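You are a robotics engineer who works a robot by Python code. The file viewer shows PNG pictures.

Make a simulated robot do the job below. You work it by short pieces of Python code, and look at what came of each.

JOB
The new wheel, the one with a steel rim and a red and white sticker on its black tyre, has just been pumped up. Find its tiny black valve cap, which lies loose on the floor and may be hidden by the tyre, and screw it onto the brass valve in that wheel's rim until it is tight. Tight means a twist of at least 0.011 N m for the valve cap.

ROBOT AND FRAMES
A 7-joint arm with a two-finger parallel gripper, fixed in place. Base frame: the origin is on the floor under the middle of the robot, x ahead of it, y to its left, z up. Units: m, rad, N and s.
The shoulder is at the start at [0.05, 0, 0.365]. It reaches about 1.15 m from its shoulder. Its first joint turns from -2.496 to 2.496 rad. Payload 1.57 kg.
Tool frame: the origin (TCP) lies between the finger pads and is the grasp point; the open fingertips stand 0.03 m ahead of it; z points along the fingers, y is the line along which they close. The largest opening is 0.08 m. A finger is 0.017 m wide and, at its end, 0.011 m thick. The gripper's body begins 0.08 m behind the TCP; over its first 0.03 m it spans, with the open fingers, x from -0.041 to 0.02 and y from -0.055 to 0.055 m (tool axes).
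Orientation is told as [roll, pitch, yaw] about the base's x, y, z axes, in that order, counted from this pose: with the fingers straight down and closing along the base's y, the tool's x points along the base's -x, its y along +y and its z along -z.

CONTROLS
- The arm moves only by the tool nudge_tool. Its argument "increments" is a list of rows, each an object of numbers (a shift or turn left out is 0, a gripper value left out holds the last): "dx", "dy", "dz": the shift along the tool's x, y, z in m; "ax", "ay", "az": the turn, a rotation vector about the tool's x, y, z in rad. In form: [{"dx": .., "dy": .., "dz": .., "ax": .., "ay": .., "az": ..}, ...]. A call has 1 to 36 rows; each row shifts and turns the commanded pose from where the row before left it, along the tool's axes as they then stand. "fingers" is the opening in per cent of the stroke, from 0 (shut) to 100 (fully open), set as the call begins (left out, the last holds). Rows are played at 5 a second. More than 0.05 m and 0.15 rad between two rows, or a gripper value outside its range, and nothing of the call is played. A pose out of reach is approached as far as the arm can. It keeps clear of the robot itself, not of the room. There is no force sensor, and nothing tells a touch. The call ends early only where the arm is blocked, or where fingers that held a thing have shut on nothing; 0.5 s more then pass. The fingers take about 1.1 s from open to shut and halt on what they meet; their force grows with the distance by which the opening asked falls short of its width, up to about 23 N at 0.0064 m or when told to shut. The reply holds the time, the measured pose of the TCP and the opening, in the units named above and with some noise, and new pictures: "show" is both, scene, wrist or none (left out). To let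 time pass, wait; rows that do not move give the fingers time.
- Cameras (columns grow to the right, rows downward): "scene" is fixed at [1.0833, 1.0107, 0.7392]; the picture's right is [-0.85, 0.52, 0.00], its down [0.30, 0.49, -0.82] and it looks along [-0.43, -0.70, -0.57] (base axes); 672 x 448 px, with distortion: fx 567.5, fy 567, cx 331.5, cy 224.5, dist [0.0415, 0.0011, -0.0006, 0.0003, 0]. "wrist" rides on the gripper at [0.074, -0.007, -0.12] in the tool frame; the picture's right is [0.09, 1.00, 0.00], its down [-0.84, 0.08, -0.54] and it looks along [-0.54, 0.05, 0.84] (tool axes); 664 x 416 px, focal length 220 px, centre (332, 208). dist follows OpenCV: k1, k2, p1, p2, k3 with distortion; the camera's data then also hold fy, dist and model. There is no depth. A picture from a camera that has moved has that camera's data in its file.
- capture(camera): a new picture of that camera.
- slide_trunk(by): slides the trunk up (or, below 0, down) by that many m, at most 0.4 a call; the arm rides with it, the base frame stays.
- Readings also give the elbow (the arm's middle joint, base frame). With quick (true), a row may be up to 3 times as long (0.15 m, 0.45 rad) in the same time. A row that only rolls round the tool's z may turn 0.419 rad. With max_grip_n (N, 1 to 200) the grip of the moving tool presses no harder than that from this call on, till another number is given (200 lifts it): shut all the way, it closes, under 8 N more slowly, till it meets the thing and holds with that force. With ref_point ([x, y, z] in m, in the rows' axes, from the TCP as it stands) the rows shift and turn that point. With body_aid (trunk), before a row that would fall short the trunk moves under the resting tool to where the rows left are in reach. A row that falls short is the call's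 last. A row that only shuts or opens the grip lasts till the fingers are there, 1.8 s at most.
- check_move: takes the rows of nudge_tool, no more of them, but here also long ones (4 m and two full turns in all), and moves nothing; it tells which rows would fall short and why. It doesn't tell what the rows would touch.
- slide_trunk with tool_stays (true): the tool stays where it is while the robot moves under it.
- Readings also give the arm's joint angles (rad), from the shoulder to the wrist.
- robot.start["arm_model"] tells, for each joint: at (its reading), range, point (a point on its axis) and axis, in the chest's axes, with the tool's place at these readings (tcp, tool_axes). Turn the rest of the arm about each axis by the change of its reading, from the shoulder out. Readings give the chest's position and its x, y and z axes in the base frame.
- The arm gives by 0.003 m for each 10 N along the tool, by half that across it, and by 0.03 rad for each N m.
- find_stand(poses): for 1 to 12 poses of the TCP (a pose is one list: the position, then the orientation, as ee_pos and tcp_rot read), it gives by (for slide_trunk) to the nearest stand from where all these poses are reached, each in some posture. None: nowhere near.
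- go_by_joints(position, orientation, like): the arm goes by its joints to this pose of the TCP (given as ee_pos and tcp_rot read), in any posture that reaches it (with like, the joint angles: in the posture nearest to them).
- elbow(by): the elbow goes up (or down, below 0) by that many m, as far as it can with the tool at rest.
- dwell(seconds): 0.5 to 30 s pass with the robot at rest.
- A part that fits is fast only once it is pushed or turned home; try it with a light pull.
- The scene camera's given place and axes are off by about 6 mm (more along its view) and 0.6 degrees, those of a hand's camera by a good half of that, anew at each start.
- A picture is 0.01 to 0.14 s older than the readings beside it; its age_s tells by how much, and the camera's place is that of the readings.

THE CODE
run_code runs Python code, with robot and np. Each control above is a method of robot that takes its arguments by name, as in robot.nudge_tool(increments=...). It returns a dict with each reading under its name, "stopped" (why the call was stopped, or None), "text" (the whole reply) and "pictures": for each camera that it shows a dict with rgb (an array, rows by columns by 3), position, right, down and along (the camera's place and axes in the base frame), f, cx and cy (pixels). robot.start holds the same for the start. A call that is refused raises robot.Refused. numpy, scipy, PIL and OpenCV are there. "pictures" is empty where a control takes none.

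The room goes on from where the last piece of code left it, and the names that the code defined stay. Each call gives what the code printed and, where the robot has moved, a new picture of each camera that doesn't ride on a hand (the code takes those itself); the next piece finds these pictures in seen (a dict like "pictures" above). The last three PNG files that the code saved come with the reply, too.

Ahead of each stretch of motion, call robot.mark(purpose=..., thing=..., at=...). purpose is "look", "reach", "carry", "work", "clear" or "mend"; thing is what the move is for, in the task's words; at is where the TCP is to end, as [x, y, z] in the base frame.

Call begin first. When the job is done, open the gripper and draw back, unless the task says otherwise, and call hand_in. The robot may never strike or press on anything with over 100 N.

Request:
begin()

```text
The code runs in /workdir/runs/start0.
clock: 0.0
ee_pos: [0.6538, -0.2316, 0.2634]
tcp_rot: [0.0, 0.002, 0.001]
gripper_width: 0.0802
joint angles: [0.445, 0.344, -0.066, 0.279, 0.082, 0.33, -0.377]
elbow: [0.4828, -0.1684, 0.6775]
trunk travel left (down, up): [-0.085, 0.125]
chest position: [0.0014, -0.0002, 0.4493]
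chest axes: [[1.0, 0.0004, -0.0027], [-0.0004, 1.0, 0.0004], [0.0027, -0.0004, 1.0]]
at 0 s; pictures: scene
```

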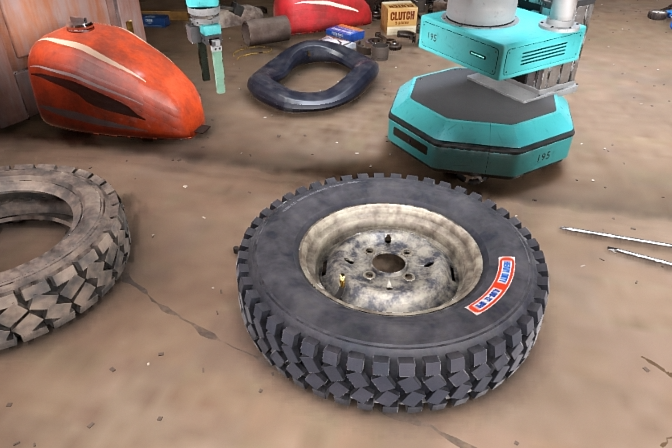

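```python
import numpy as np, cv2
from PIL import Image
print(robot.start.keys())
for k,v in robot.start.items():
    if k not in('pictures',): print(k,v)
s=robot.capture(camera='scene'); w=robot.capture(camera='wrist')
print(s.keys())
S=s['pictures']['scene']; W=w['pictures']['wrist']
for P in (S,W): print({k:v for k,v in P.items() if k!='rgb'})
def save(P,name,box=None,k=2):
    im=Image.fromarray(P['rgb'] if isinstance(P,dict) else P)
    if box: im=im.crop(box)
    im=im.resize((int(im.width*k),int(im.height*k)),Image.BICUBIC); im.save(name)
save(S,'s.png'); save(W,'w.png'); save(S,'s2.png',(210,200,420,320),6)
```

```text
dict_keys(['stopped', 'text', 'clock', 'ee_pos', 'tcp_rot', 'gripper_width', 'joint angles', 'elbow', 'trunk travel left (down, up)', 'chest position', 'chest axes', 'pictures', 'arm_model'])
stopped None
text clock: 0.0
ee_pos: [0.6538, -0.2316, 0.2634]
tcp_rot: [0.0, 0.002, 0.001]
gripper_width: 0.0802
joint angles: [0.445, 0.344, -0.066, 0.279, 0.082, 0.33, -0.377]
elbow: [0.4828, -0.1684, 0.6775]
trunk travel left (down, up): [-0.085, 0.125]
chest position: [0.0014, -0.0002, 0.4493]
chest axes: [[1.0, 0.0004, -0.0027], [-0.0004, 1.0, 0.0004], [0.0027, -0.0004, 1.0]]
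clock 0.0
ee_pos [0.6538, -0.2316, 0.2634]
tcp_rot [0.0, 0.002, 0.001]
gripper_width 0.0802
joint angles [0.445, 0.344, -0.066, 0.279, 0.082, 0.33, -0.377]
elbow [0.4828, -0.1684, 0.6775]
trunk travel left (down, up) [-0.085, 0.125]
chest position [0.0014, -0.0002, 0.4493]
chest axes [[1.0, 0.0004, -0.0027], [-0.0004, 1.0, 0.0004], [0.0027, -0.0004, 1.0]]
arm_model {'at': [0.44488, 0.34313, -0.06615, 0.27978, 0.08203, 0.32987, -0.37664], 'range': [[-2.46091, 2.46091], [-0.41888, 0.64577], [-0.62832, 0.62832], [-0.29671, 0.64577], [-2.86234, 2.86234], [-0.68068, 0.68068], [-3.00197, 3.00197]], 'point': [[0.049, 0.0001, -0.0846], [0.1115, -0.0298, 0.124], [0.2246, -0.0785, 0.1984], [0.4825, -0.165, 0.2313], [0.5386, -0.1871, 0.192], [0.651, -0.2313, 0.0328], [0.6513, -0.2313, -0.0272]], 'axis': [[0.0027, -0.0004, -1.0], [1.2908, 2.7081, 0.0025], [0.9348, -0.444, -1.7115], [1.2989, 3.7736, -0.2695], [0.7795, -0.3073, -0.5458], [1.1027, 2.79, 0.0041], [0.0042, -0.0002, -1.0]], 'slides': [False, False, False, False, False, False, False], 'tcp': [0.6519, -0.2314, -0.1822], 'tool_axes': [[-1.0, -0.0003, -0.0042], [-0.0003, 1.0, -0.0002], [0.0042, -0.0002, -1.0]]}
dict_keys(['stopped', 'text', 'taken', 'pictures'])
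{'position': array([1.0833, 1.0107, 0.7392]), 'right': array([-0.8546,  0.5192,  0.    ]), 'down': array([ 0.2977,  0.4901, -0.8193]), 'along': array([-0.4254, -0.7002, -0.5734]), 'f': 567.5, 'cx': 331.5, 'cy': 224.5, 'fy': 567.0, 'dist': array([ 0.0415,  0.0011, -0.0006,  0.0003,  0.    ]), 'model': 'radial', 'age_s': 0.103}
{'position': array([ 0.5799, -0.2381,  0.3843]), 'right': array([-0.0914,  0.9958,  0.002 ]), 'down': array([0.8372, 0.0757, 0.5416]), 'along': array([ 0.5392,  0.0512, -0.8406]), 'f': 220.5, 'cx': 332.0, 'cy': 208.0, 'age_s': 0.029}
at 0 s; pictures: s.png, w.png, s2.png
```

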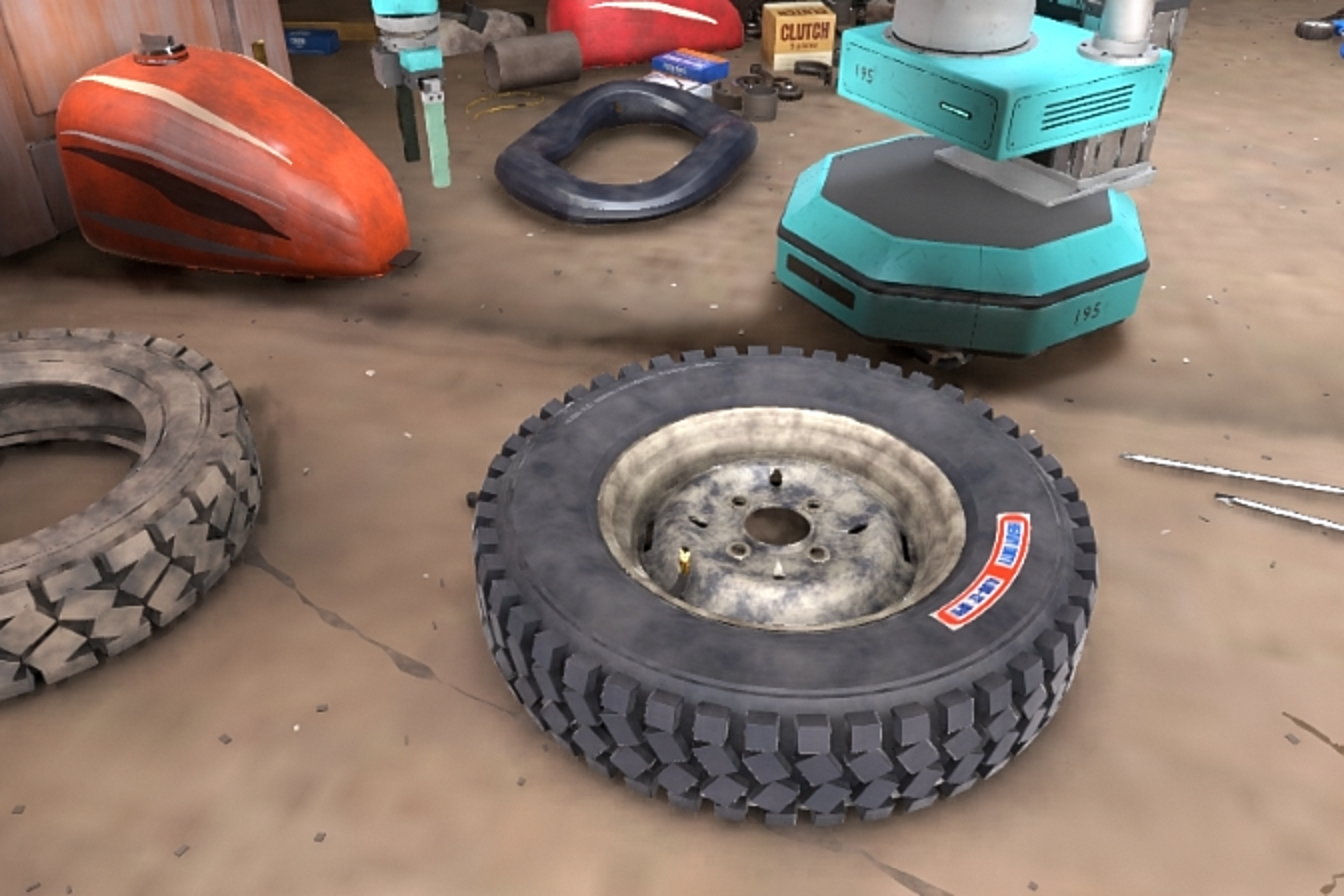

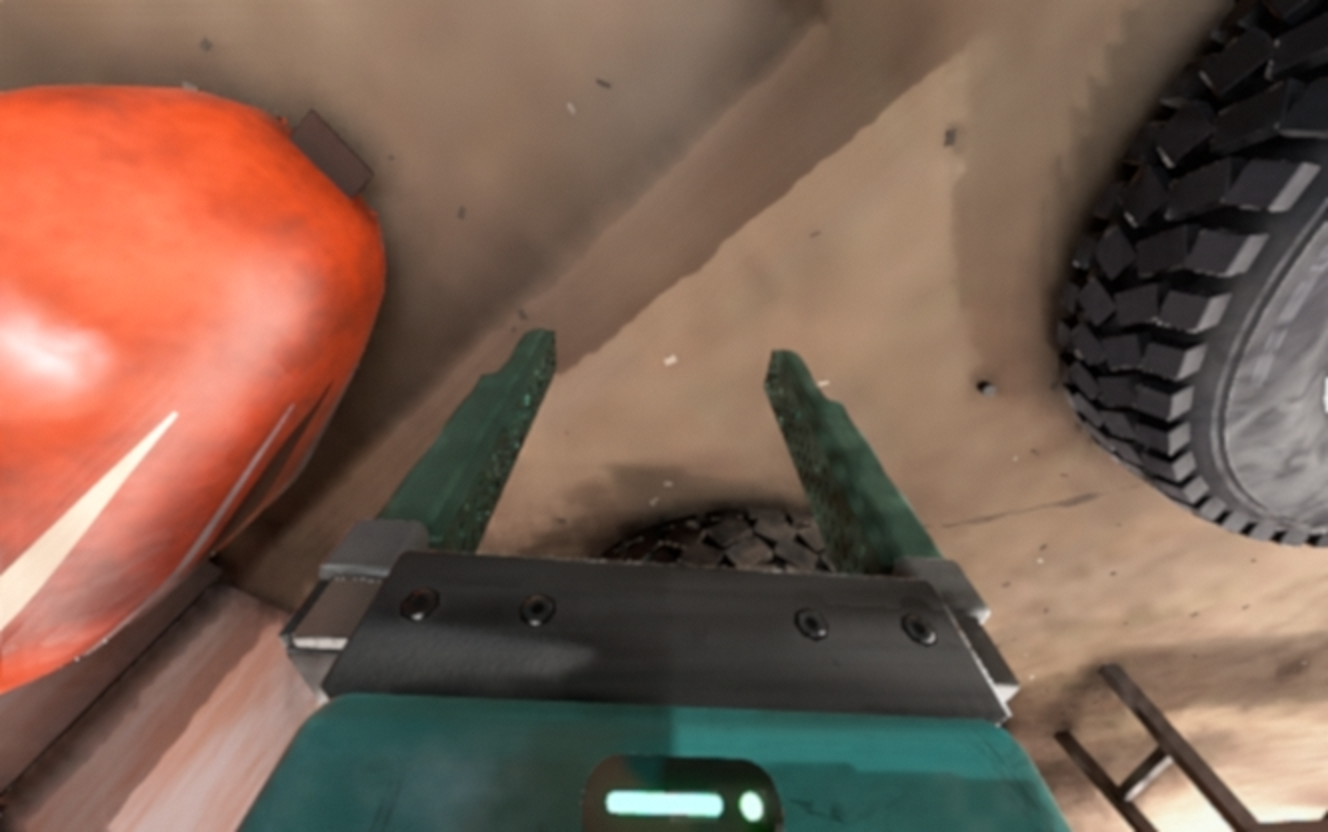

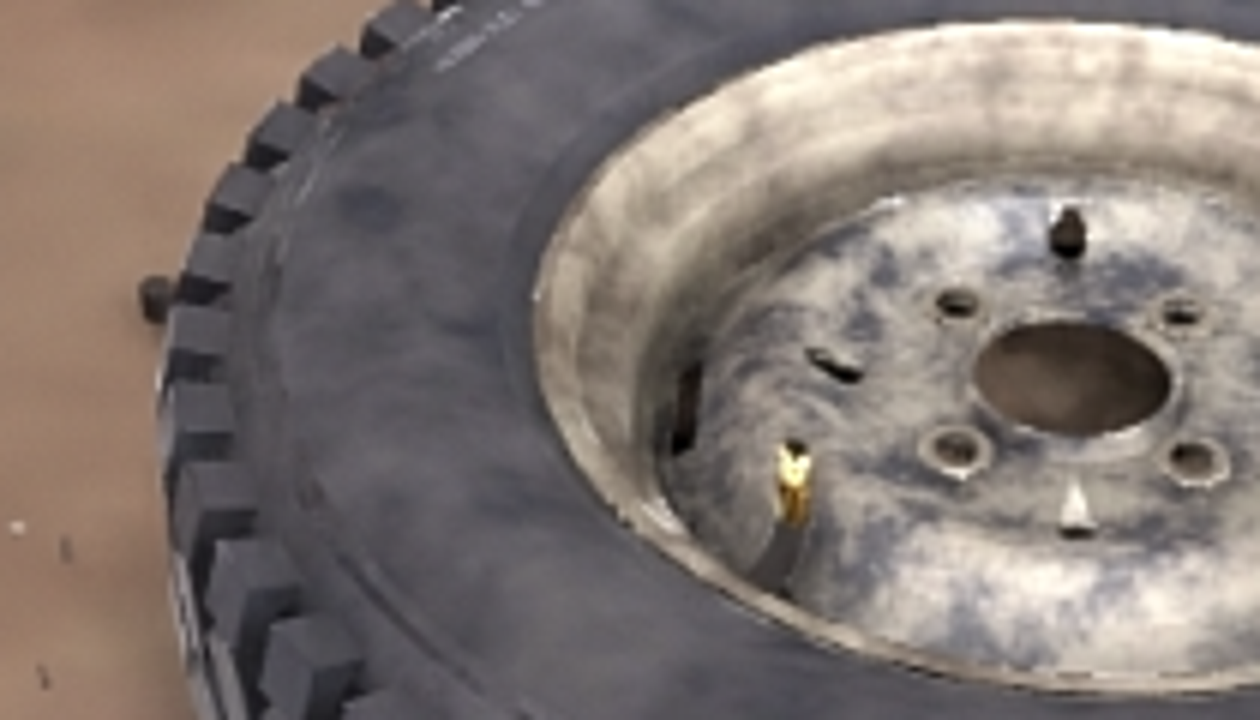

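```python
from scipy.spatial.transform import Rotation as Rot
from scipy.optimize import least_squares
def ray(P,u,v):
    if 'dist' in P:
        K=np.array([[P['f'],0,P['cx']],[0,P['fy'],P['cy']],[0,0,1]])
        x,y=cv2.undistortPoints(np.array([[[u,v]]],float),K,np.array(P['dist']))[0,0]
    else: x,y=(u-P['cx'])/P['f'],(v-P['cy'])/P['f']
    d=x*np.array(P['right'])+y*np.array(P['down'])+np.array(P['along'])
    return np.array(P['position']),d/np.linalg.norm(d)
def proj(P,X):
    X=np.atleast_2d(X)-P['position']
    c=np.stack([X@P['right'],X@P['down'],X@P['along']],1)
    if 'dist' in P:
        K=np.array([[P['f'],0,P['cx']],[0,P['fy'],P['cy']],[0,0,1]])
        return cv2.projectPoints(c,np.zeros(3),np.zeros(3),K,np.array(P['dist']))[0][:,0]
    return c[:,:2]/c[:,2:]*P['f']+[P['cx'],P['cy']]
def onz(P,u,v,z):
    o,d=ray(P,u,v); return o+d*(z-o[2])/d[2]
def tri(rs):
    A=sum(np.eye(3)-np.outer(d,d) for o,d in rs); b=sum((np.eye(3)-np.outer(d,d))@o for o,d in rs)
    X=np.linalg.solve(A,b); return X,[np.linalg.norm(np.cross(X-o,d)) for o,d in rs]
def avg(cam,n=8):
    L=[robot.capture(camera=cam)['pictures'][cam] for i in range(n)]
    P=dict(L[0]); P['rgbf']=np.mean([p['rgb'].astype(float) for p in L],0); P['rgb']=P['rgbf'].round().astype(np.uint8)
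    for k in('position','right','down','along'): P[k]=np.mean([p[k] for p in L],0)
    return P
np.set_printoptions(precision=4,suppress=True)
print(tri([ray(S,236,250),ray(W,493,193.5)]))
print(onz(S,236,250,0.006),onz(W,493,193.5,0.006))
S0=avg('scene'); W0=avg('wrist')
print(W0['position'], robot.capture(camera='scene')['text'])
save(W0,'w.png',(470,175,520,215),20); save(S0,'s2.png',(320,260,365,305),20); save(S0,'s3.png',(220,235,255,265),20)
for z in (0.08,0.1,0.12,0.14):
    print(z,onz(S,342.3,274.5,z), [onz(S,u,v,z) for u,v in [(299,249),(483,266),(385,203.5),(390,315)]])
```

```text
(array([0.7607, 0.0942, 0.008 ]), [np.float64(0.0012533215468430758), np.float64(0.001253321546842961)])
[0.7609 0.091  0.006 ] [0.7604 0.0963 0.006 ]
[ 0.5799 -0.2381  0.3843] taken
0.08 [0.6592 0.35   0.08  ] [array([0.6896, 0.2433, 0.08  ]), array([0.4263, 0.4628, 0.08  ]), array([0.4558, 0.1981, 0.08  ]), array([0.647 , 0.4783, 0.08  ])]
0.1 [0.672 0.37  0.1  ] [array([0.7015, 0.2666, 0.1   ]), array([0.4463, 0.4794, 0.1   ]), array([0.4749, 0.2228, 0.1   ]), array([0.6603, 0.4944, 0.1   ])]
0.12 [0.6849 0.3901 0.12  ] [array([0.7135, 0.2898, 0.12  ]), array([0.4662, 0.4961, 0.12  ]), array([0.4939, 0.2474, 0.12  ]), array([0.6735, 0.5106, 0.12  ])]
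0.14 [0.6978 0.4101 0.14  ] [array([0.7254, 0.3131, 0.14  ]), array([0.4861, 0.5127, 0.14  ]), array([0.5129, 0.2721, 0.14  ]), array([0.6868, 0.5267, 0.14  ])]
at 0 s; pictures: w.png, s2.png, s3.png
```

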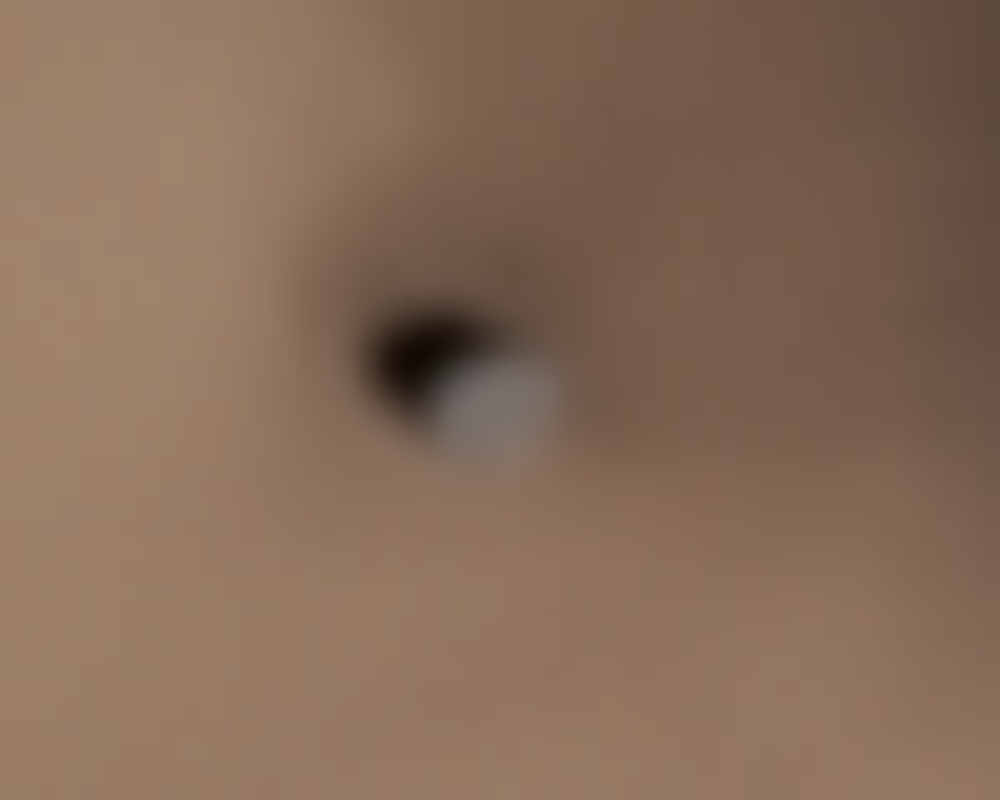

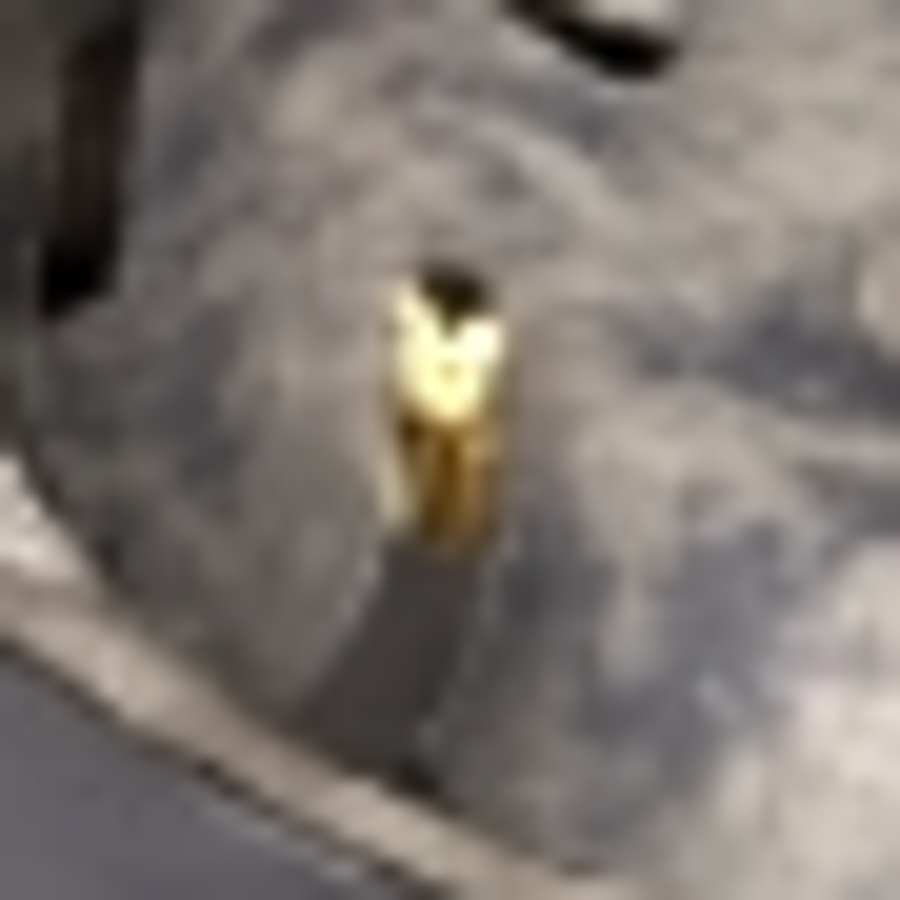

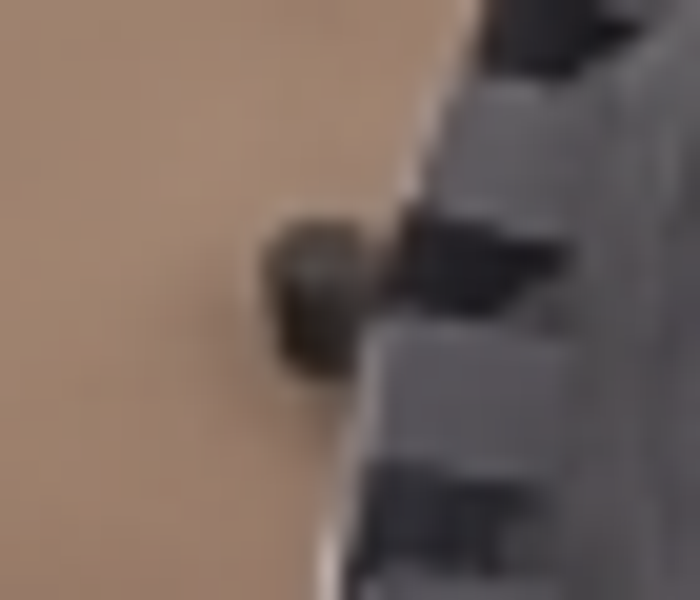

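```python
R0=np.diag([-1.,1,-1])
def Rof(rpy): return Rot.from_euler('xyz',rpy).as_matrix()@R0
def rpyof(R): return Rot.from_matrix(R@R0).as_euler('xyz')
cmd={'p':np.array(robot.start['ee_pos']),'R':Rof(robot.start['tcp_rot'])}
def rows_from(poses,p=None,R=None):
    p=cmd['p'] if p is None else p; R=cmd['R'] if R is None else R
    out=[]
    for q,Q in poses:
        d=R.T@(q-p); a=Rot.from_matrix(R.T@Q).as_rotvec()
        out.append(dict(zip(('dx','dy','dz','ax','ay','az'),map(float,np.r_[d,a])))); p,R=q,Q
    return out
# rim edge circle
pts=[(598,500),(610,465),(650,432),(700,412),(760,406),(830,413),(890,436),(940,472),(965,520),(955,565),(915,603),(860,623),(790,630),(730,622),(670,600),(620,560)]
for z in (0.1,0.11,0.12,0.13):
    X=np.array([onz(S,u/2-.25,v/2-.25,z) for u,v in pts])
    r=least_squares(lambda p:np.hypot(X[:,0]-p[0],X[:,1]-p[1])-p[2],[.6,.4,.15]); print(z,r.x,np.std(r.fun))
print('wrist rim edge',[onz(W,662,197,z) for z in (.1,.11,.12,.13)])
print('tyre edge', [onz(W,u,v,0.04) for u,v in [(530,170),(560,90),(540,210)]])
print('old tyre',[onz(S,u,v,0.06) for u,v in [(131,240),(120,200),(110,285)]])
def ease(t): return t*t*(3-2*t)
def bez(P,t):
    P=[np.array(p,float) for p in P]
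    while len(P)>1: P=[a*(1-t)+b*t for a,b in zip(P,P[1:])]
    return P[0]
n=20
poses=[(bez([cmd['p'],[0.75,0.06,0.23],[0.7605,0.094,0.10]],ease(i/n)*.6+.4*i/n),Rof([0,0,2.09*(ease(i/n)*.6+.4*i/n)])) for i in range(1,n+1)]
rows=rows_from(poses)
print(max(np.linalg.norm([r['dx'],r['dy'],r['dz']]) for r in rows),max(abs(r['az']) for r in rows))
print(robot.check_move(increments=rows)['text'])
print(robot.find_stand(poses=[[0.7605,0.094,0.033,0,0,2.09],[0.685,0.39,0.15,0,0,3.1],[0.685,0.39,0.15,0,0,0],[0.685,0.39,0.15,0,0,-2.2]])['text'])
```

```text
0.1 [0.5636 0.3586 0.166 ] 0.0015067207003112127
0.11 [0.5718 0.3688 0.1634] 0.0014831487243989576
0.12 [0.5799 0.379  0.1608] 0.0014595767484867214
0.13 [0.588  0.3892 0.1582] 0.0014360047725744765
wrist rim edge [array([0.6985, 0.2675, 0.1   ]), array([0.6943, 0.2497, 0.11  ]), array([0.6901, 0.232 , 0.12  ]), array([0.686 , 0.2142, 0.13  ])]
tyre edge [array([0.6955, 0.1063, 0.04  ]), array([0.5789, 0.0793, 0.04  ]), array([0.7701, 0.1712, 0.04  ])]
old tyre [array([0.9501, 0.0195, 0.06  ]), array([ 0.9301, -0.1422,  0.06  ]), array([1.0192, 0.1369, 0.06  ])]
0.028414903284134107 0.13553650000000045
every row is in reach
by: 0.0
at 0 s; pictures: scene
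```

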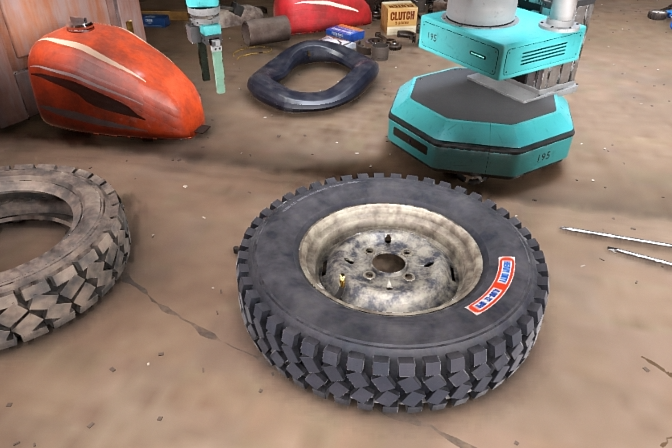

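```python
LOG=[]
def play(poses,**kw):
    rows=rows_from(poses)
    r=robot.nudge_tool(increments=rows,**kw)
    cmd['p'],cmd['R']=np.array(poses[-1][0]),poses[-1][1]
    print(r['text']); print('cmd',cmd['p'],rpyof(cmd['R']),'stopped',r['stopped'])
    return r
def look(r,n=8):
    e=dict(r=r,p=np.array(r['ee_pos']),R=Rof(r['tcp_rot']),cp=cmd['p'].copy(),cR=cmd['R'].copy(),W=avg('wrist',n),S=avg('scene',n)); LOG.append(e); return e
LOG.append(dict(r=robot.start,p=cmd['p'].copy(),R=cmd['R'].copy(),cp=cmd['p'].copy(),cR=cmd['R'].copy(),W=W0,S=S0))
def sm(t): return ease(t)*.6+.4*t
n=20
poses=[(bez([cmd['p'],[0.76,0.07,0.23],[0.7605,0.094,0.11]],sm(i/n)),Rof([0,0,2.18*sm(i/n)])) for i in range(1,n+1)]
robot.mark(purpose='reach',thing='valve cap',at=[0.7605,0.094,0.034])
r=play(poses,fingers=40)
e=look(r)
save(e['W'],'w.png'); print(proj(e['W'],[0.7605,0.094,0.006]))
```

```text
clock: 5.2
ee_pos: [0.7604, 0.0941, 0.1125]
tcp_rot: [0.0, -0.002, 2.176]
gripper_width: 0.0319
joint angles: [0.351, 0.562, -0.328, 0.049, -0.072, 0.428, -1.855]
elbow: [0.557, 0.0255, 0.4803]
joints allow a turn about the tool's z of: [5.236, -1.047]
trunk travel left (down, up): [-0.085, 0.125]
chest position: [0.0018, 0.0002, 0.4498]
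chest axes: [[1.0, 0.0, -0.0034], [0.0, 1.0, -0.001], [0.0034, 0.001, 1.0]]
cmd [0.7605 0.094  0.11  ] [0.   0.   2.18] stopped None
[[333.7793 150.7469]]
at 5 s; pictures: scene, w.png
```

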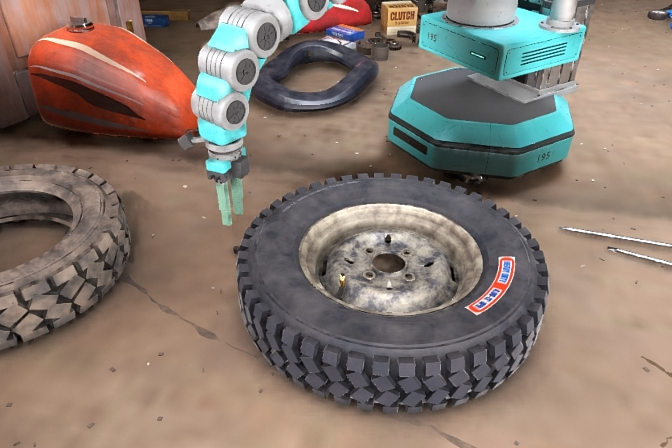

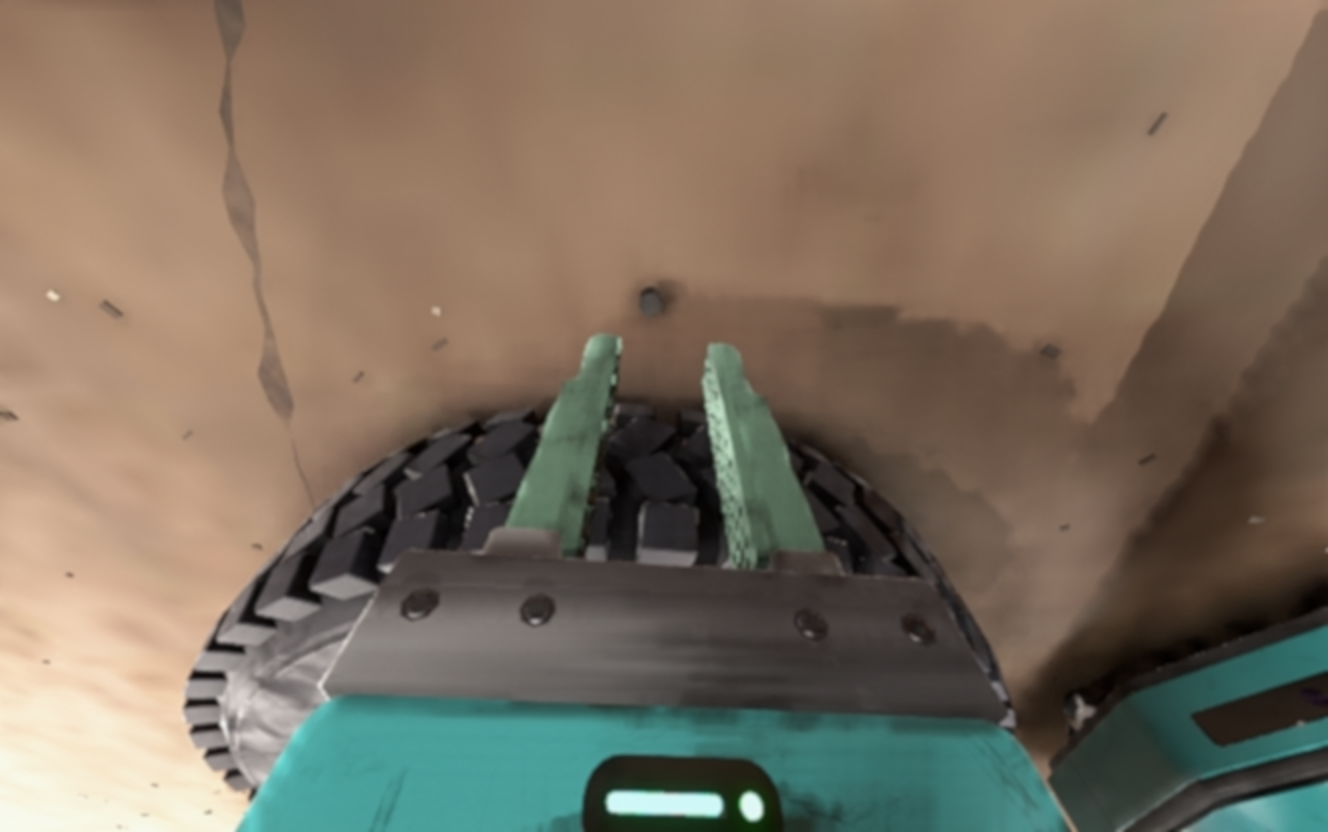

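```python
from PIL import ImageDraw
def camtool(e):
    W=e['W']; return e['R'].T@(W['position']-e['p']), e['R'].T@np.stack([W['right'],W['down'],W['along']],1)
for x in LOG: print(camtool(x))
def zoom(P,name,box,k,pts=(),gain=1.,lines=(),gamma=1.):
    a=P.get('rgbf',P['rgb']).astype(float)
    a=255*np.clip(a*gain/255,0,1)**gamma
    im=Image.fromarray(a.round().astype(np.uint8)).crop(box); im=im.resize((im.width*k,im.height*k),Image.BICUBIC)
    d=ImageDraw.Draw(im)
    f=lambda u,v:((u-box[0]+.5)*k,(v-box[1]+.5)*k)
    for u,v in pts:
        x,y=f(u,v); d.ellipse([x-2,y-2,x+2,y+2],fill='red')
    for L in lines: d.line([f(*q) for q in L],fill='cyan')
    st=10 if box[2]-box[0]>50 else 5
    for u in range(-(-box[0]//st)*st,box[2],st): x,_=f(u,0); d.line([x,0,x,8],fill='yellow'); d.text((x+2,8),str(u),fill='yellow')
    for v in range(-(-box[1]//st)*st,box[3],st): _,y=f(0,v); d.line([0,y,8,y],fill='yellow'); d.text((10,y-4),str(v),fill='yellow')
    if name: im.save(name)
    return im
def fing(e,w):
    return np.array([e['p']+e['R']@[x,s*(w/2+t),z] for s in(-1,1) for x in(-.0085,.0085) for t,z in((0,.03),(.011,.03),(0,0),(0,-.03))])
zoom(e['W'],'w.png',(275,130,395,230),10,proj(e['W'],fing(e,.032)))
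zoom(LOG[0]['W'],'w0.png',(230,140,440,240),6,proj(W0,fing(LOG[0],.08)))
zoom(e['S'],'s.png',(200,170,270,265),10,proj(e['S'],fing(e,.032)))
print(onz(e['W'],325.6,150,0.007))
```

```text
(array([ 0.0741, -0.0064, -0.1208]), array([[ 0.0904, -0.8362, -0.5409],
       [ 0.9959,  0.0749,  0.0507],
       [-0.0018, -0.5433,  0.8395]]))
(array([ 0.0741, -0.0085, -0.1204]), array([[ 0.0933, -0.8381, -0.5374],
       [ 0.9956,  0.0793,  0.0493],
       [ 0.0013, -0.5397,  0.8418]]))
[0.7677 0.0986 0.007 ]
at 5 s; pictures: w.png, w0.png, s.png
```

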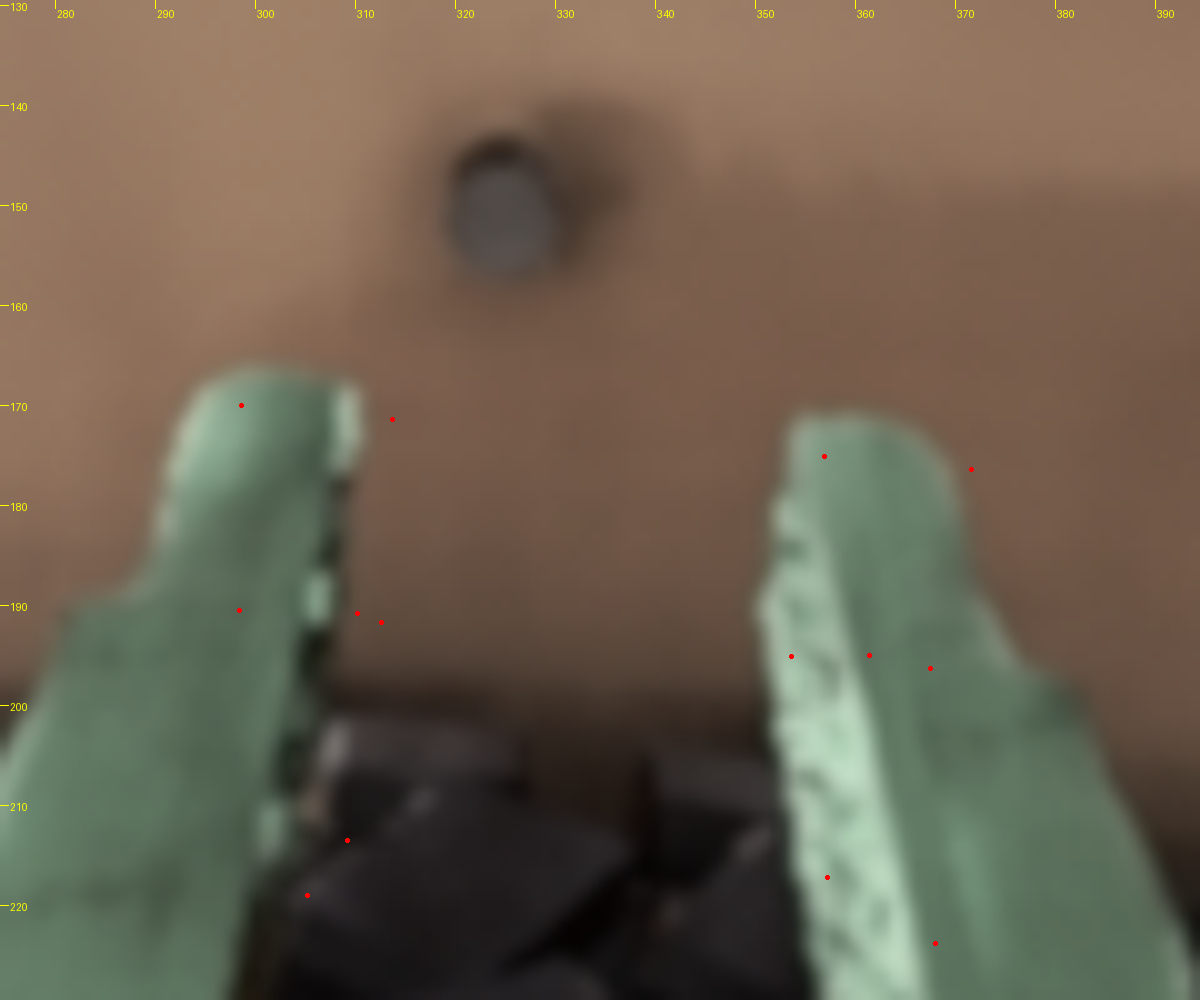

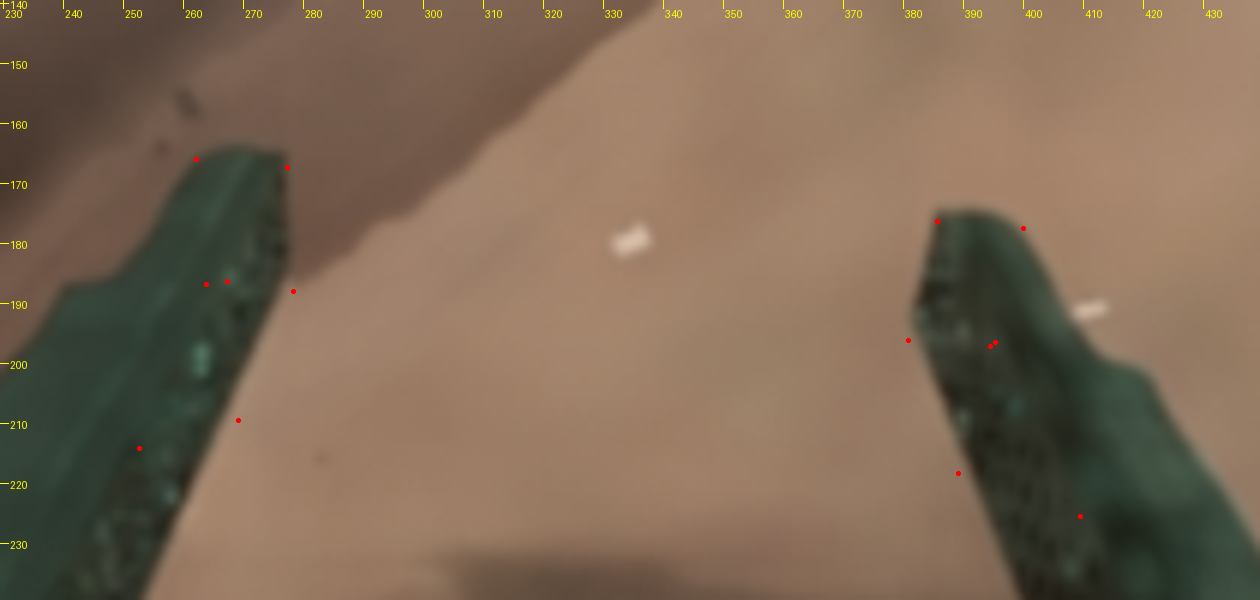

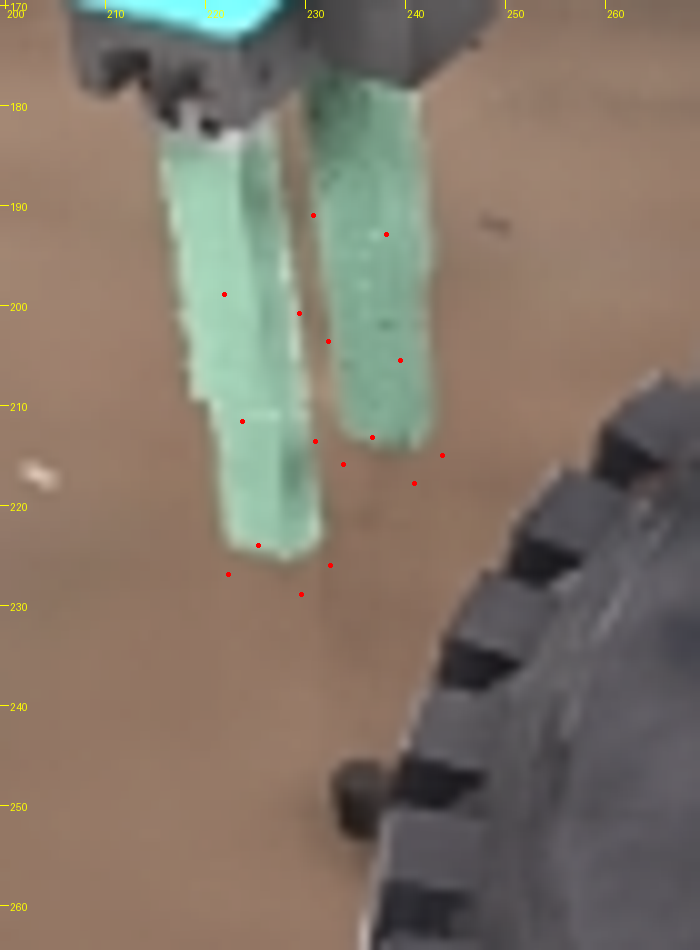

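```python
from scipy import ndimage as ndi
def blobs(P,s=1.5,th=3.):
    g=P['rgbf'].mean(2)
    L=-ndi.gaussian_laplace(g,s)*s*s
    out=[]
    for sg in(1,-1):
        A=sg*L; m=(A==ndi.maximum_filter(A,9))&(A>th)
        for v,u in zip(*np.nonzero(m)):
            if not(8<u<g.shape[1]-9 and 8<v<g.shape[0]-9): continue
            pt=g[v-7:v+8,u-7:u+8]; ring=np.r_[pt[0],pt[-1],pt[:,0],pt[:,-1]]
            c=P['rgbf'][v-7,u-7]
            if ring.std()>7 or not(1.15<c[0]/(c[2]+1)<1.8): continue
            d=sg*(pt-np.median(ring)); d=np.clip(d-.35*d[7,7],0,None); lab,_=ndi.label(d>0); 
            if lab[7,7]==0: continue
            d=d*(lab==lab[7,7]); cy,cx=ndi.center_of_mass(d)
            out.append((u-7+cx,v-7+cy,sg,A[v,u]))
    return out
for nm,P in(('S',S0),('W0',W0),('W1',e['W'])):
    print(nm)
    for b in sorted(blobs(P),key=lambda b:onz(P,b[0],b[1],0.001)[0]):
        X=onz(P,b[0],b[1],0.001)
        if .3<X[0]<1.2 and -.4<X[1]<.7: print(np.array(b),X[:2])
```

```text
57   1.       3.4623] [ 0.3902 -0.3356]
[287.8096 132.9061   1.       4.0851] [ 0.4012 -0.3597]
[299.6449 143.0249  -1.       3.5077] [ 0.4028 -0.2844]
[283.2808 132.3197   1.       4.4631] [ 0.4108 -0.3701]
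[278.1892 136.1681  -1.      15.7942] [ 0.4352 -0.3551]
[249.1394 192.0367  -1.       8.8234] [ 0.6368 -0.1158]
[205.501  173.2987  -1.       3.0759] [ 0.6949 -0.259 ]
[185.     183.      -1.       7.4164] [ 0.7569 -0.2391]
[186.7035 188.4069  -1.       9.337 ] [ 0.7622 -0.2117]
[184.4927 185.9427   1.      44.8369] [ 0.7628 -0.2259]
[199.5266 210.707   -1.       5.2014] [ 0.7709 -0.0996]
[203.4396 217.0246   1.      25.5718] [ 0.7726 -0.0698]
[223.496  284.6821   1.       3.4849] [0.8245 0.1756]
[220.6273 291.5865  -1.      11.2874] [0.837  0.1917]
[212.5045 287.3161   1.      17.6728] [0.8458 0.1717]
[209.5233 287.1802  -1.       3.2498] [0.8506 0.1683]
[212.2206 291.5209  -1.       3.4956] [0.8508 0.183 ]
[134.8772 178.      -1.       5.2432] [ 0.8574 -0.3286]
[216.8836 312.8881  -1.      13.9806] [0.8654 0.2433]
[260.3521 390.8036  -1.      23.7152] [0.8729 0.446 ]
[211.5811 313.7416   1.       3.9517] [0.8746 0.2403]
[231.3267 345.8506  -1.       6.3379] [0.8747 0.333 ]
[256.5167 390.9603   1.       5.9399] [0.8783 0.4431]
[152.5129 234.3233   1.      13.296 ] [ 0.8927 -0.0633]
[152.4886 236.4571  -1.      10.2392] [ 0.8951 -0.0554]
[192.5236 318.7613   1.       5.3263] [0.909  0.2345]
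[187.3712 321.1064  -1.      11.253 ] [0.9191 0.2354]
[202.7285 369.7432  -1.      10.965 ] [0.9358 0.3573]
[159.1828 299.878    1.       6.017 ] [0.9452 0.153 ]
[158.0714 346.6776   1.       5.1431] [0.983  0.2687]
[160.5601 354.1966  -1.      23.4154] [0.9846 0.2877]
[151.5816 361.273   -1.       7.191 ] [1.0021 0.2952]
[149.142  362.3386  -1.       7.0405] [1.0063 0.2953]
[147.539  363.449    1.      37.9931] [1.0092 0.2963]
[159.8534 414.9555   1.       6.8319] [1.0226 0.4067]
[159.541  418.5254  -1.      26.6596] [1.0249 0.4127]
[112.53   369.4722  -1.      23.8261] [1.0618 0.2788]
[ 90.5321 425.3325  -1.      15.3464] [1.1155 0.3702]
W0
[621.1272  10.9525   1.      12.1662] [0.4846 0.1357]
[617.371   14.8326  -1.       9.27  ] [0.4886 0.1339]
[616.4446  20.2046   1.      10.1488] [0.4938 0.1369]
[613.5589  23.6193   1.       4.1171] [0.4975 0.1359]
[602.09    38.4853   1.      23.821 ] [0.5138 0.1324]
[601.586   45.4929  -1.       8.4592] [0.5212 0.1376]
[582.3449  56.3987  -1.      11.3695] [0.5355 0.1196]
[588.6116  64.7631   1.       4.4773] [0.5441 0.1358]
[301.3009  41.4612  -1.      15.1728] [ 0.5552 -0.2824]
[363.0942  58.9645   1.       3.2888] [ 0.5673 -0.1935]
[284.9903  53.4539   1.      14.7452] [ 0.5711 -0.3053]
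[563.5733  85.6077  -1.       8.072 ] [0.5727 0.1169]
[287.5318  56.7323  -1.       4.3705] [ 0.5746 -0.3018]
[283.9465  61.0918  -1.       3.7084] [ 0.5803 -0.3071]
[348.2752  74.3845   1.       3.0891] [ 0.5881 -0.2122]
[329.0788  93.6584   1.       3.0466] [ 0.6162 -0.2385]
[406.9777 116.6705  -1.       9.023 ] [ 0.638 -0.109]
[230.317  106.3382  -1.       9.358 ] [ 0.6485 -0.3937]
[343.3704 176.2282  -1.       5.6544] [ 0.7526 -0.1999]
[333.     177.      -1.       7.9562] [ 0.756  -0.2193]
[334.8197 179.6772   1.      29.6963] [ 0.7612 -0.2153]
[339.9935 180.6481  -1.       8.6352] [ 0.7623 -0.2052]
[256.6946 188.8687   1.       4.6209] [ 0.7947 -0.3656]
[398.3897 205.712    1.       7.8004] [ 0.8079 -0.0793]
[518.4927 225.4644  -1.       9.4372] [0.8342 0.195 ]
[507.2494 228.7408   1.       9.0726] [0.8451 0.1752]
[408.8789 221.7454   1.       3.2424] [ 0.8459 -0.0464]
[283.3015 216.0274  -1.       4.1384] [ 0.8552 -0.3156]
[530.2935 236.1607   1.       3.4295] [0.8608 0.2382]
[409.0306 227.443    1.       3.053 ] [ 0.8611 -0.0418]
[531.6169 237.1672  -1.       7.8007] [0.8633 0.2429]
[408.8772 231.3283   1.      11.9725] [ 0.8718 -0.0391]
[518.6338 249.715    1.       3.0975] [0.9027 0.2347]
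[522.8625 252.5042  -1.       5.2472] [0.9104 0.2497]
[515.5    253.9478  -1.       4.6763] [0.9165 0.2347]
[557.0016 257.7054  -1.       5.4432] [0.9194 0.342 ]
[496.6357 253.7373   1.       5.1138] [0.9199 0.1893]
[418.8128 248.6826  -1.       4.3286] [ 0.9206 -0.0012]
[492.519  258.9475  -1.      11.7857] [0.9375 0.1879]
[422.2318 255.801   -1.       4.3573] [0.9425 0.014 ]
[475.7433 259.3777   1.       3.3187] [0.9426 0.1478]
[576.6756 268.4613  -1.       3.0714] [0.9507 0.4158]
[474.3143 262.2676  -1.       6.4122] [0.9525 0.1487]
[492.8636 265.1769   1.       5.3094] [0.9582 0.1993]
[514.5025 271.0159   1.       3.2368] [0.9736 0.2645]
[426.6282 266.2301   1.       3.7635] [0.9766 0.0362]
[585.9627 276.9687  -1.       3.7151] [0.9786 0.462 ]
[626.1565 279.7415  -1.      12.2835] [0.9794 0.5753]
[521.2509 273.1582  -1.      14.8869] [0.9797 0.286 ]
[518.7689 280.2671  -1.       3.1938] [1.0065 0.2948]
[319.5178 269.2192   1.      12.0209] [ 1.0112 -0.2293]
[558.2085 285.46     1.       4.1312] [1.0172 0.4119]
[538.7033 284.48    -1.       4.6239] [1.018  0.3573]
[556.1342 286.3685  -1.      13.332 ] [1.0212 0.4088]
[638.2514 291.4271   1.       3.6251] [1.0214 0.6479]
[552.5633 287.6856   1.       4.2536] [1.0273 0.4026]
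[645.8533 294.5668  -1.       3.7723] [1.0323 0.6806]
[640.8332 296.9296  -1.       5.5403] [1.0433 0.6756]
[502.6319 291.7596  -1.      12.2044] [1.0559 0.2767]
[595.5807 300.1846   1.       5.9765] [1.0686 0.5596]
[513.0926 295.9217   1.       3.1225] [1.0708 0.3151]
[623.7895 302.6764   1.       3.9188] [1.0723 0.6492]
[622.2261 303.1672  -1.      15.2675] [1.0749 0.6466]
[535.9036 302.9255   1.       3.1996] [1.0958 0.3978]
[596.613  307.0134  -1.      16.3618] [1.0988 0.5866]
[555.2992 305.2986   1.       4.1842] [1.1016 0.4607]
[553.1669 305.6817   1.       3.9996] [1.1039 0.4556]
[600.453  308.4075   1.       3.2905] [1.1042 0.603 ]
[454.7132 300.2286  -1.       3.3667] [1.1042 0.1603]
[521.0242 304.318   -1.       9.7364] [1.1059 0.3588]
[563.5396 310.388   -1.       7.8709] [1.1232 0.5011]
[513.9429 310.2065   1.       4.4094] [1.1353 0.3539]
[530.7358 312.526   -1.       3.3939] [1.1421 0.4103]
[572.699  316.9039   1.       3.1491] [1.1525 0.5512]
[548.5872 317.7381   1.       3.2516] [1.1632 0.4806]
[517.8862 318.9167   1.       3.6903] [1.1776 0.3903]
W1
[531.1939 269.1819   1.       3.2563] [0.4112 0.0421]
[531.8911 263.2278  -1.      14.4705] [0.4235 0.0356]
[530.712  260.5863   1.       4.0124] [0.4304 0.0342]
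[570.1772 234.4837   1.       4.0995] [ 0.4401 -0.0225]
[573.4754 229.1389  -1.      12.1751] [ 0.4467 -0.0289]
[566.161  229.6032   1.       4.4738] [ 0.4533 -0.0223]
[504.1738 254.7279   1.       3.1575] [0.4718 0.0535]
[482.3872 239.864    1.       3.2353] [0.522  0.0589]
[396.6244 283.8791   1.       6.408 ] [0.5414 0.1964]
[464.4547 229.7184   1.       3.5206] [0.5566 0.0649]
[419.4279 161.0441  -1.       3.1006] [0.6799 0.0434]
[271.4338 279.4977  -1.       3.9551] [0.7007 0.317 ]
[262.9801 278.6176  -1.       3.5784] [0.712  0.3238]
[226.2174 173.3599   1.       3.1673] [0.836  0.1939]
[219.2196 171.9399  -1.       9.8715] [0.8429 0.1974]
[217.    159.     -1.      5.545] [0.8513 0.1845]
[217.6937 155.0674   1.      31.2781] [0.8526 0.1798]
[219.5447 151.5239  -1.       6.3749] [0.8528 0.1749]
[179.1495 187.8091  -1.      14.9185] [0.8705 0.2469]
[173.3562 181.9992   1.       3.9621] [0.8783 0.2436]
[124.2628 270.731    1.       5.5599] [0.8841 0.4452]
[141.031  162.9993   1.       4.3959] [0.9137 0.243 ]
[137.1851 155.7233   1.       5.9621] [0.9193 0.2369]
[131.0635 154.3245  -1.      11.6604] [0.9248 0.2395]
[ 66.7148 314.3534  -1.       3.131 ] [0.9352 0.6394]
[ 93.6744 216.7815  -1.      10.794 ] [0.9398 0.3599]
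[128.7721  93.9763   1.       3.7901] [0.9419 0.1777]
[120.3464  92.0706  -1.       4.9344] [0.9484 0.181 ]
[123.0088  78.5935   1.       3.5991] [0.9492 0.1675]
[ 34.4817 286.9851  -1.      27.6095] [0.9866 0.582 ]
[ 30.1343 147.8001  -1.      13.0261] [1.0091 0.301 ]
[ 28.5353 148.3446  -1.       9.3832] [1.0104 0.3029]
[ 25.8788 147.4596   1.      38.5849] [1.0126 0.3035]
at 5 s; pictures: none, as the robot has not moved
```

```python
FEAT={ # name:(z or None,{view:(u,v)})
1:(.001,{'S':(249.14,192.04),0:(406.98,116.67)}),2:(.001,{'S':(184.49,185.94),0:(334.82,179.68)}),3:(.001,{'S':(203.44,217.02),0:(411,191.0)}),
4:(.001,{'S':(220.63,291.59),0:(518.49,225.46),1:(219.22,171.94)}),5:(.001,{'S':(212.50,287.32),0:(507.25,228.74),1:(217.69,155.07)}),
6:(.001,{'S':(216.88,312.89),0:(531.62,237.17),1:(179.15,187.81)}),7:(.001,{'S':(187.37,321.11),0:(515.5,253.95),1:(131.06,154.32)}),
8:(.001,{'S':(202.73,369.74),1:(93.67,216.78)}),9:(.001,{'S':(160.56,354.2),0:(521.25,273.16),1:(55.5,154.2)}),10:(.001,{'S':(147.54,363.45),1:(25.88,147.46)}),
11:(.001,{'S':(159.54,418.53),0:(556.13,286.37)}),12:(.001,{'S':(112.53,369.47),0:(502.63,291.76)}),13:(.001,{'S':(90.53,425.33),0:(521.02,304.32)}),
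'cap':(.0065,{'S':(235.6,249.4),0:(492.7,193.8),1:(324.8,150.4)})}
TOOLPTS=[((.0085,-.04,.03),(277.2,164.8)),((.0085,.04,.03),(385.3,174.0)),((.0085,-.016,.03),(310.2,167.5)),((.0085,.016,.03),(353.3,170.8)),((-.0085,.04,.03),(381.5,193)),((-.0085,.016,.03),(350,190.5))]
STOOL=[(1,(0,-.0215,.03),(226.8,223.7)),(1,(0,.0215,.03),(238.2,212.5))]
def mk(P,o,C):
    Q=dict(P); Q['position']=o; Q['right'],Q['down'],Q['along']=C.T; return Q
def BA():
    global HE,SC,PTS
    ct=[camtool(x) for x in LOG]; t0=np.mean([c[0] for c in ct],0); C0=Rot.from_matrix([c[1] for c in ct]).mean().as_matrix()
    CS=Rot.from_matrix(np.stack([S['right'],S['down'],S['along']],1)).as_matrix()
    names=list(FEAT); N=len(LOG)
    X0=[tri([ray(S if k=='S' else LOG[k]['W'],*uv) for k,uv in FEAT[n][1].items()])[0] for n in names]
    def un(x):
        t=t0+x[:3]; C=Rot.from_rotvec(x[3:6]).as_matrix()@C0
        Sc=mk(S,S['position']+x[6:9],Rot.from_rotvec(x[9:12]).as_matrix()@CS)
        ps=[(L['cp']+x[18+6*i:21+6*i],Rot.from_rotvec(x[21+6*i:24+6*i]).as_matrix()@L['cR']) for i,L in enumerate(LOG)]
        return t,C,Sc,ps,x[18+6*N:].reshape(-1,3)
    def res(x):
        t,C,Sc,ps,X=un(x); r=[x[:3]/.0025,x[3:6]/.005,x[6:9]/.006,x[9:12]/.008,x[12:15]/.002,x[15:18]/.003]
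        Ws=[mk(W,p+R@t,R@C) for p,R in ps]
        for i,(L,(p,R)) in enumerate(zip(LOG,ps)):
            r+=[(x[18+6*i:21+6*i]-x[12:15])/.0008,(x[21+6*i:24+6*i]-x[15:18])/.003,(p-L['p'])/.0007,Rot.from_matrix(R@L['R'].T).as_rotvec()/.002]
            w=L['W']; r+=[(p+R@t0-w['position'])/.0007,Rot.from_matrix(R@C0@np.stack([w['right'],w['down'],w['along']],0)).as_rotvec()/.002]
        for n,Xi in zip(names,X):
            z,ob=FEAT[n]
            if z is not None: r.append([(Xi[2]-z)/.0008])
            for k,uv in ob.items(): r.append((proj(Sc if k=='S' else Ws[k],Xi)[0]-uv)/.35)
        Wt=mk(W,t,C)
        for q,uv in TOOLPTS: r.append((proj(Wt,q)[0]-uv)/[.5,1.5])
        for i,q,uv in STOOL: r.append((proj(Sc,ps[i][0]+ps[i][1]@q)[0]-uv)/.8)
        return np.concatenate(r)
    s=least_squares(res,np.r_[np.zeros(18+6*N),np.ravel(X0)],loss='soft_l1',x_scale=.001)
    t,C,Sc,ps,X=un(s.x); HE=(t,C); SC=Sc; PTS=dict(zip(names,X))
    print('rms',np.sqrt(np.mean(s.fun**2)),'max',abs(s.fun).max(),'\nhe',s.x[:6],'\nscene',s.x[6:12],'\noff',s.x[12:18])
    for L,(p,R) in zip(LOG,ps):
        L['bp'],L['bR']=p,R; L['Wc']=mk(L['W'],p+R@t,R@C); L['Sc']=mk(L['S'],Sc['position'],np.stack([Sc['right'],Sc['down'],Sc['along']],1)); print(p,rpyof(R))
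    return s
s=BA(); print(PTS['cap'], e['bR'].T@(PTS['cap']-e['bp']))
def circ(c,r,a=(0,0,1),n=40):
    a=np.array(a,float); a/=np.linalg.norm(a); u=np.cross(a,[1,0,0]); u/=np.linalg.norm(u); v=np.cross(a,u)
    t=np.linspace(0,2*np.pi,n); return np.array(c)+r*(np.outer(np.cos(t),u)+np.outer(np.sin(t),v))
c=PTS['cap']
zoom(e['Wc'],'w.png',(305,135,345,165),25,lines=[proj(e['Wc'],circ([c[0],c[1],z],.0058)) for z in(0,.013)],gain=1.5)
zoom(e['Sc'],'s.png',(222,238,250,260),30,lines=[proj(e['Sc'],circ([c[0],c[1],z],.0058)) for z in(0,.013)],gain=1.5)
```

```text
rms 0.6267729494670937 max 2.7441722066935528 
he [-0.0009  0.0013 -0.0019 -0.0015 -0.0053 -0.0007] 
scene [ 0.0002  0.0011 -0.004   0.001  -0.0024 -0.0012] 
off [ 0.0002  0.0005  0.0011  0.0009 -0.0005 -0.001 ]
[ 0.6539 -0.2307  0.2639] [0.0013 0.0009 0.001 ]
[0.7608 0.0942 0.1123] [-0.001  -0.0009  2.1766]
[0.7643 0.1003 0.007 ] [-0.003  -0.0063  0.1054]
at 5 s; pictures: w.png, s.png
```

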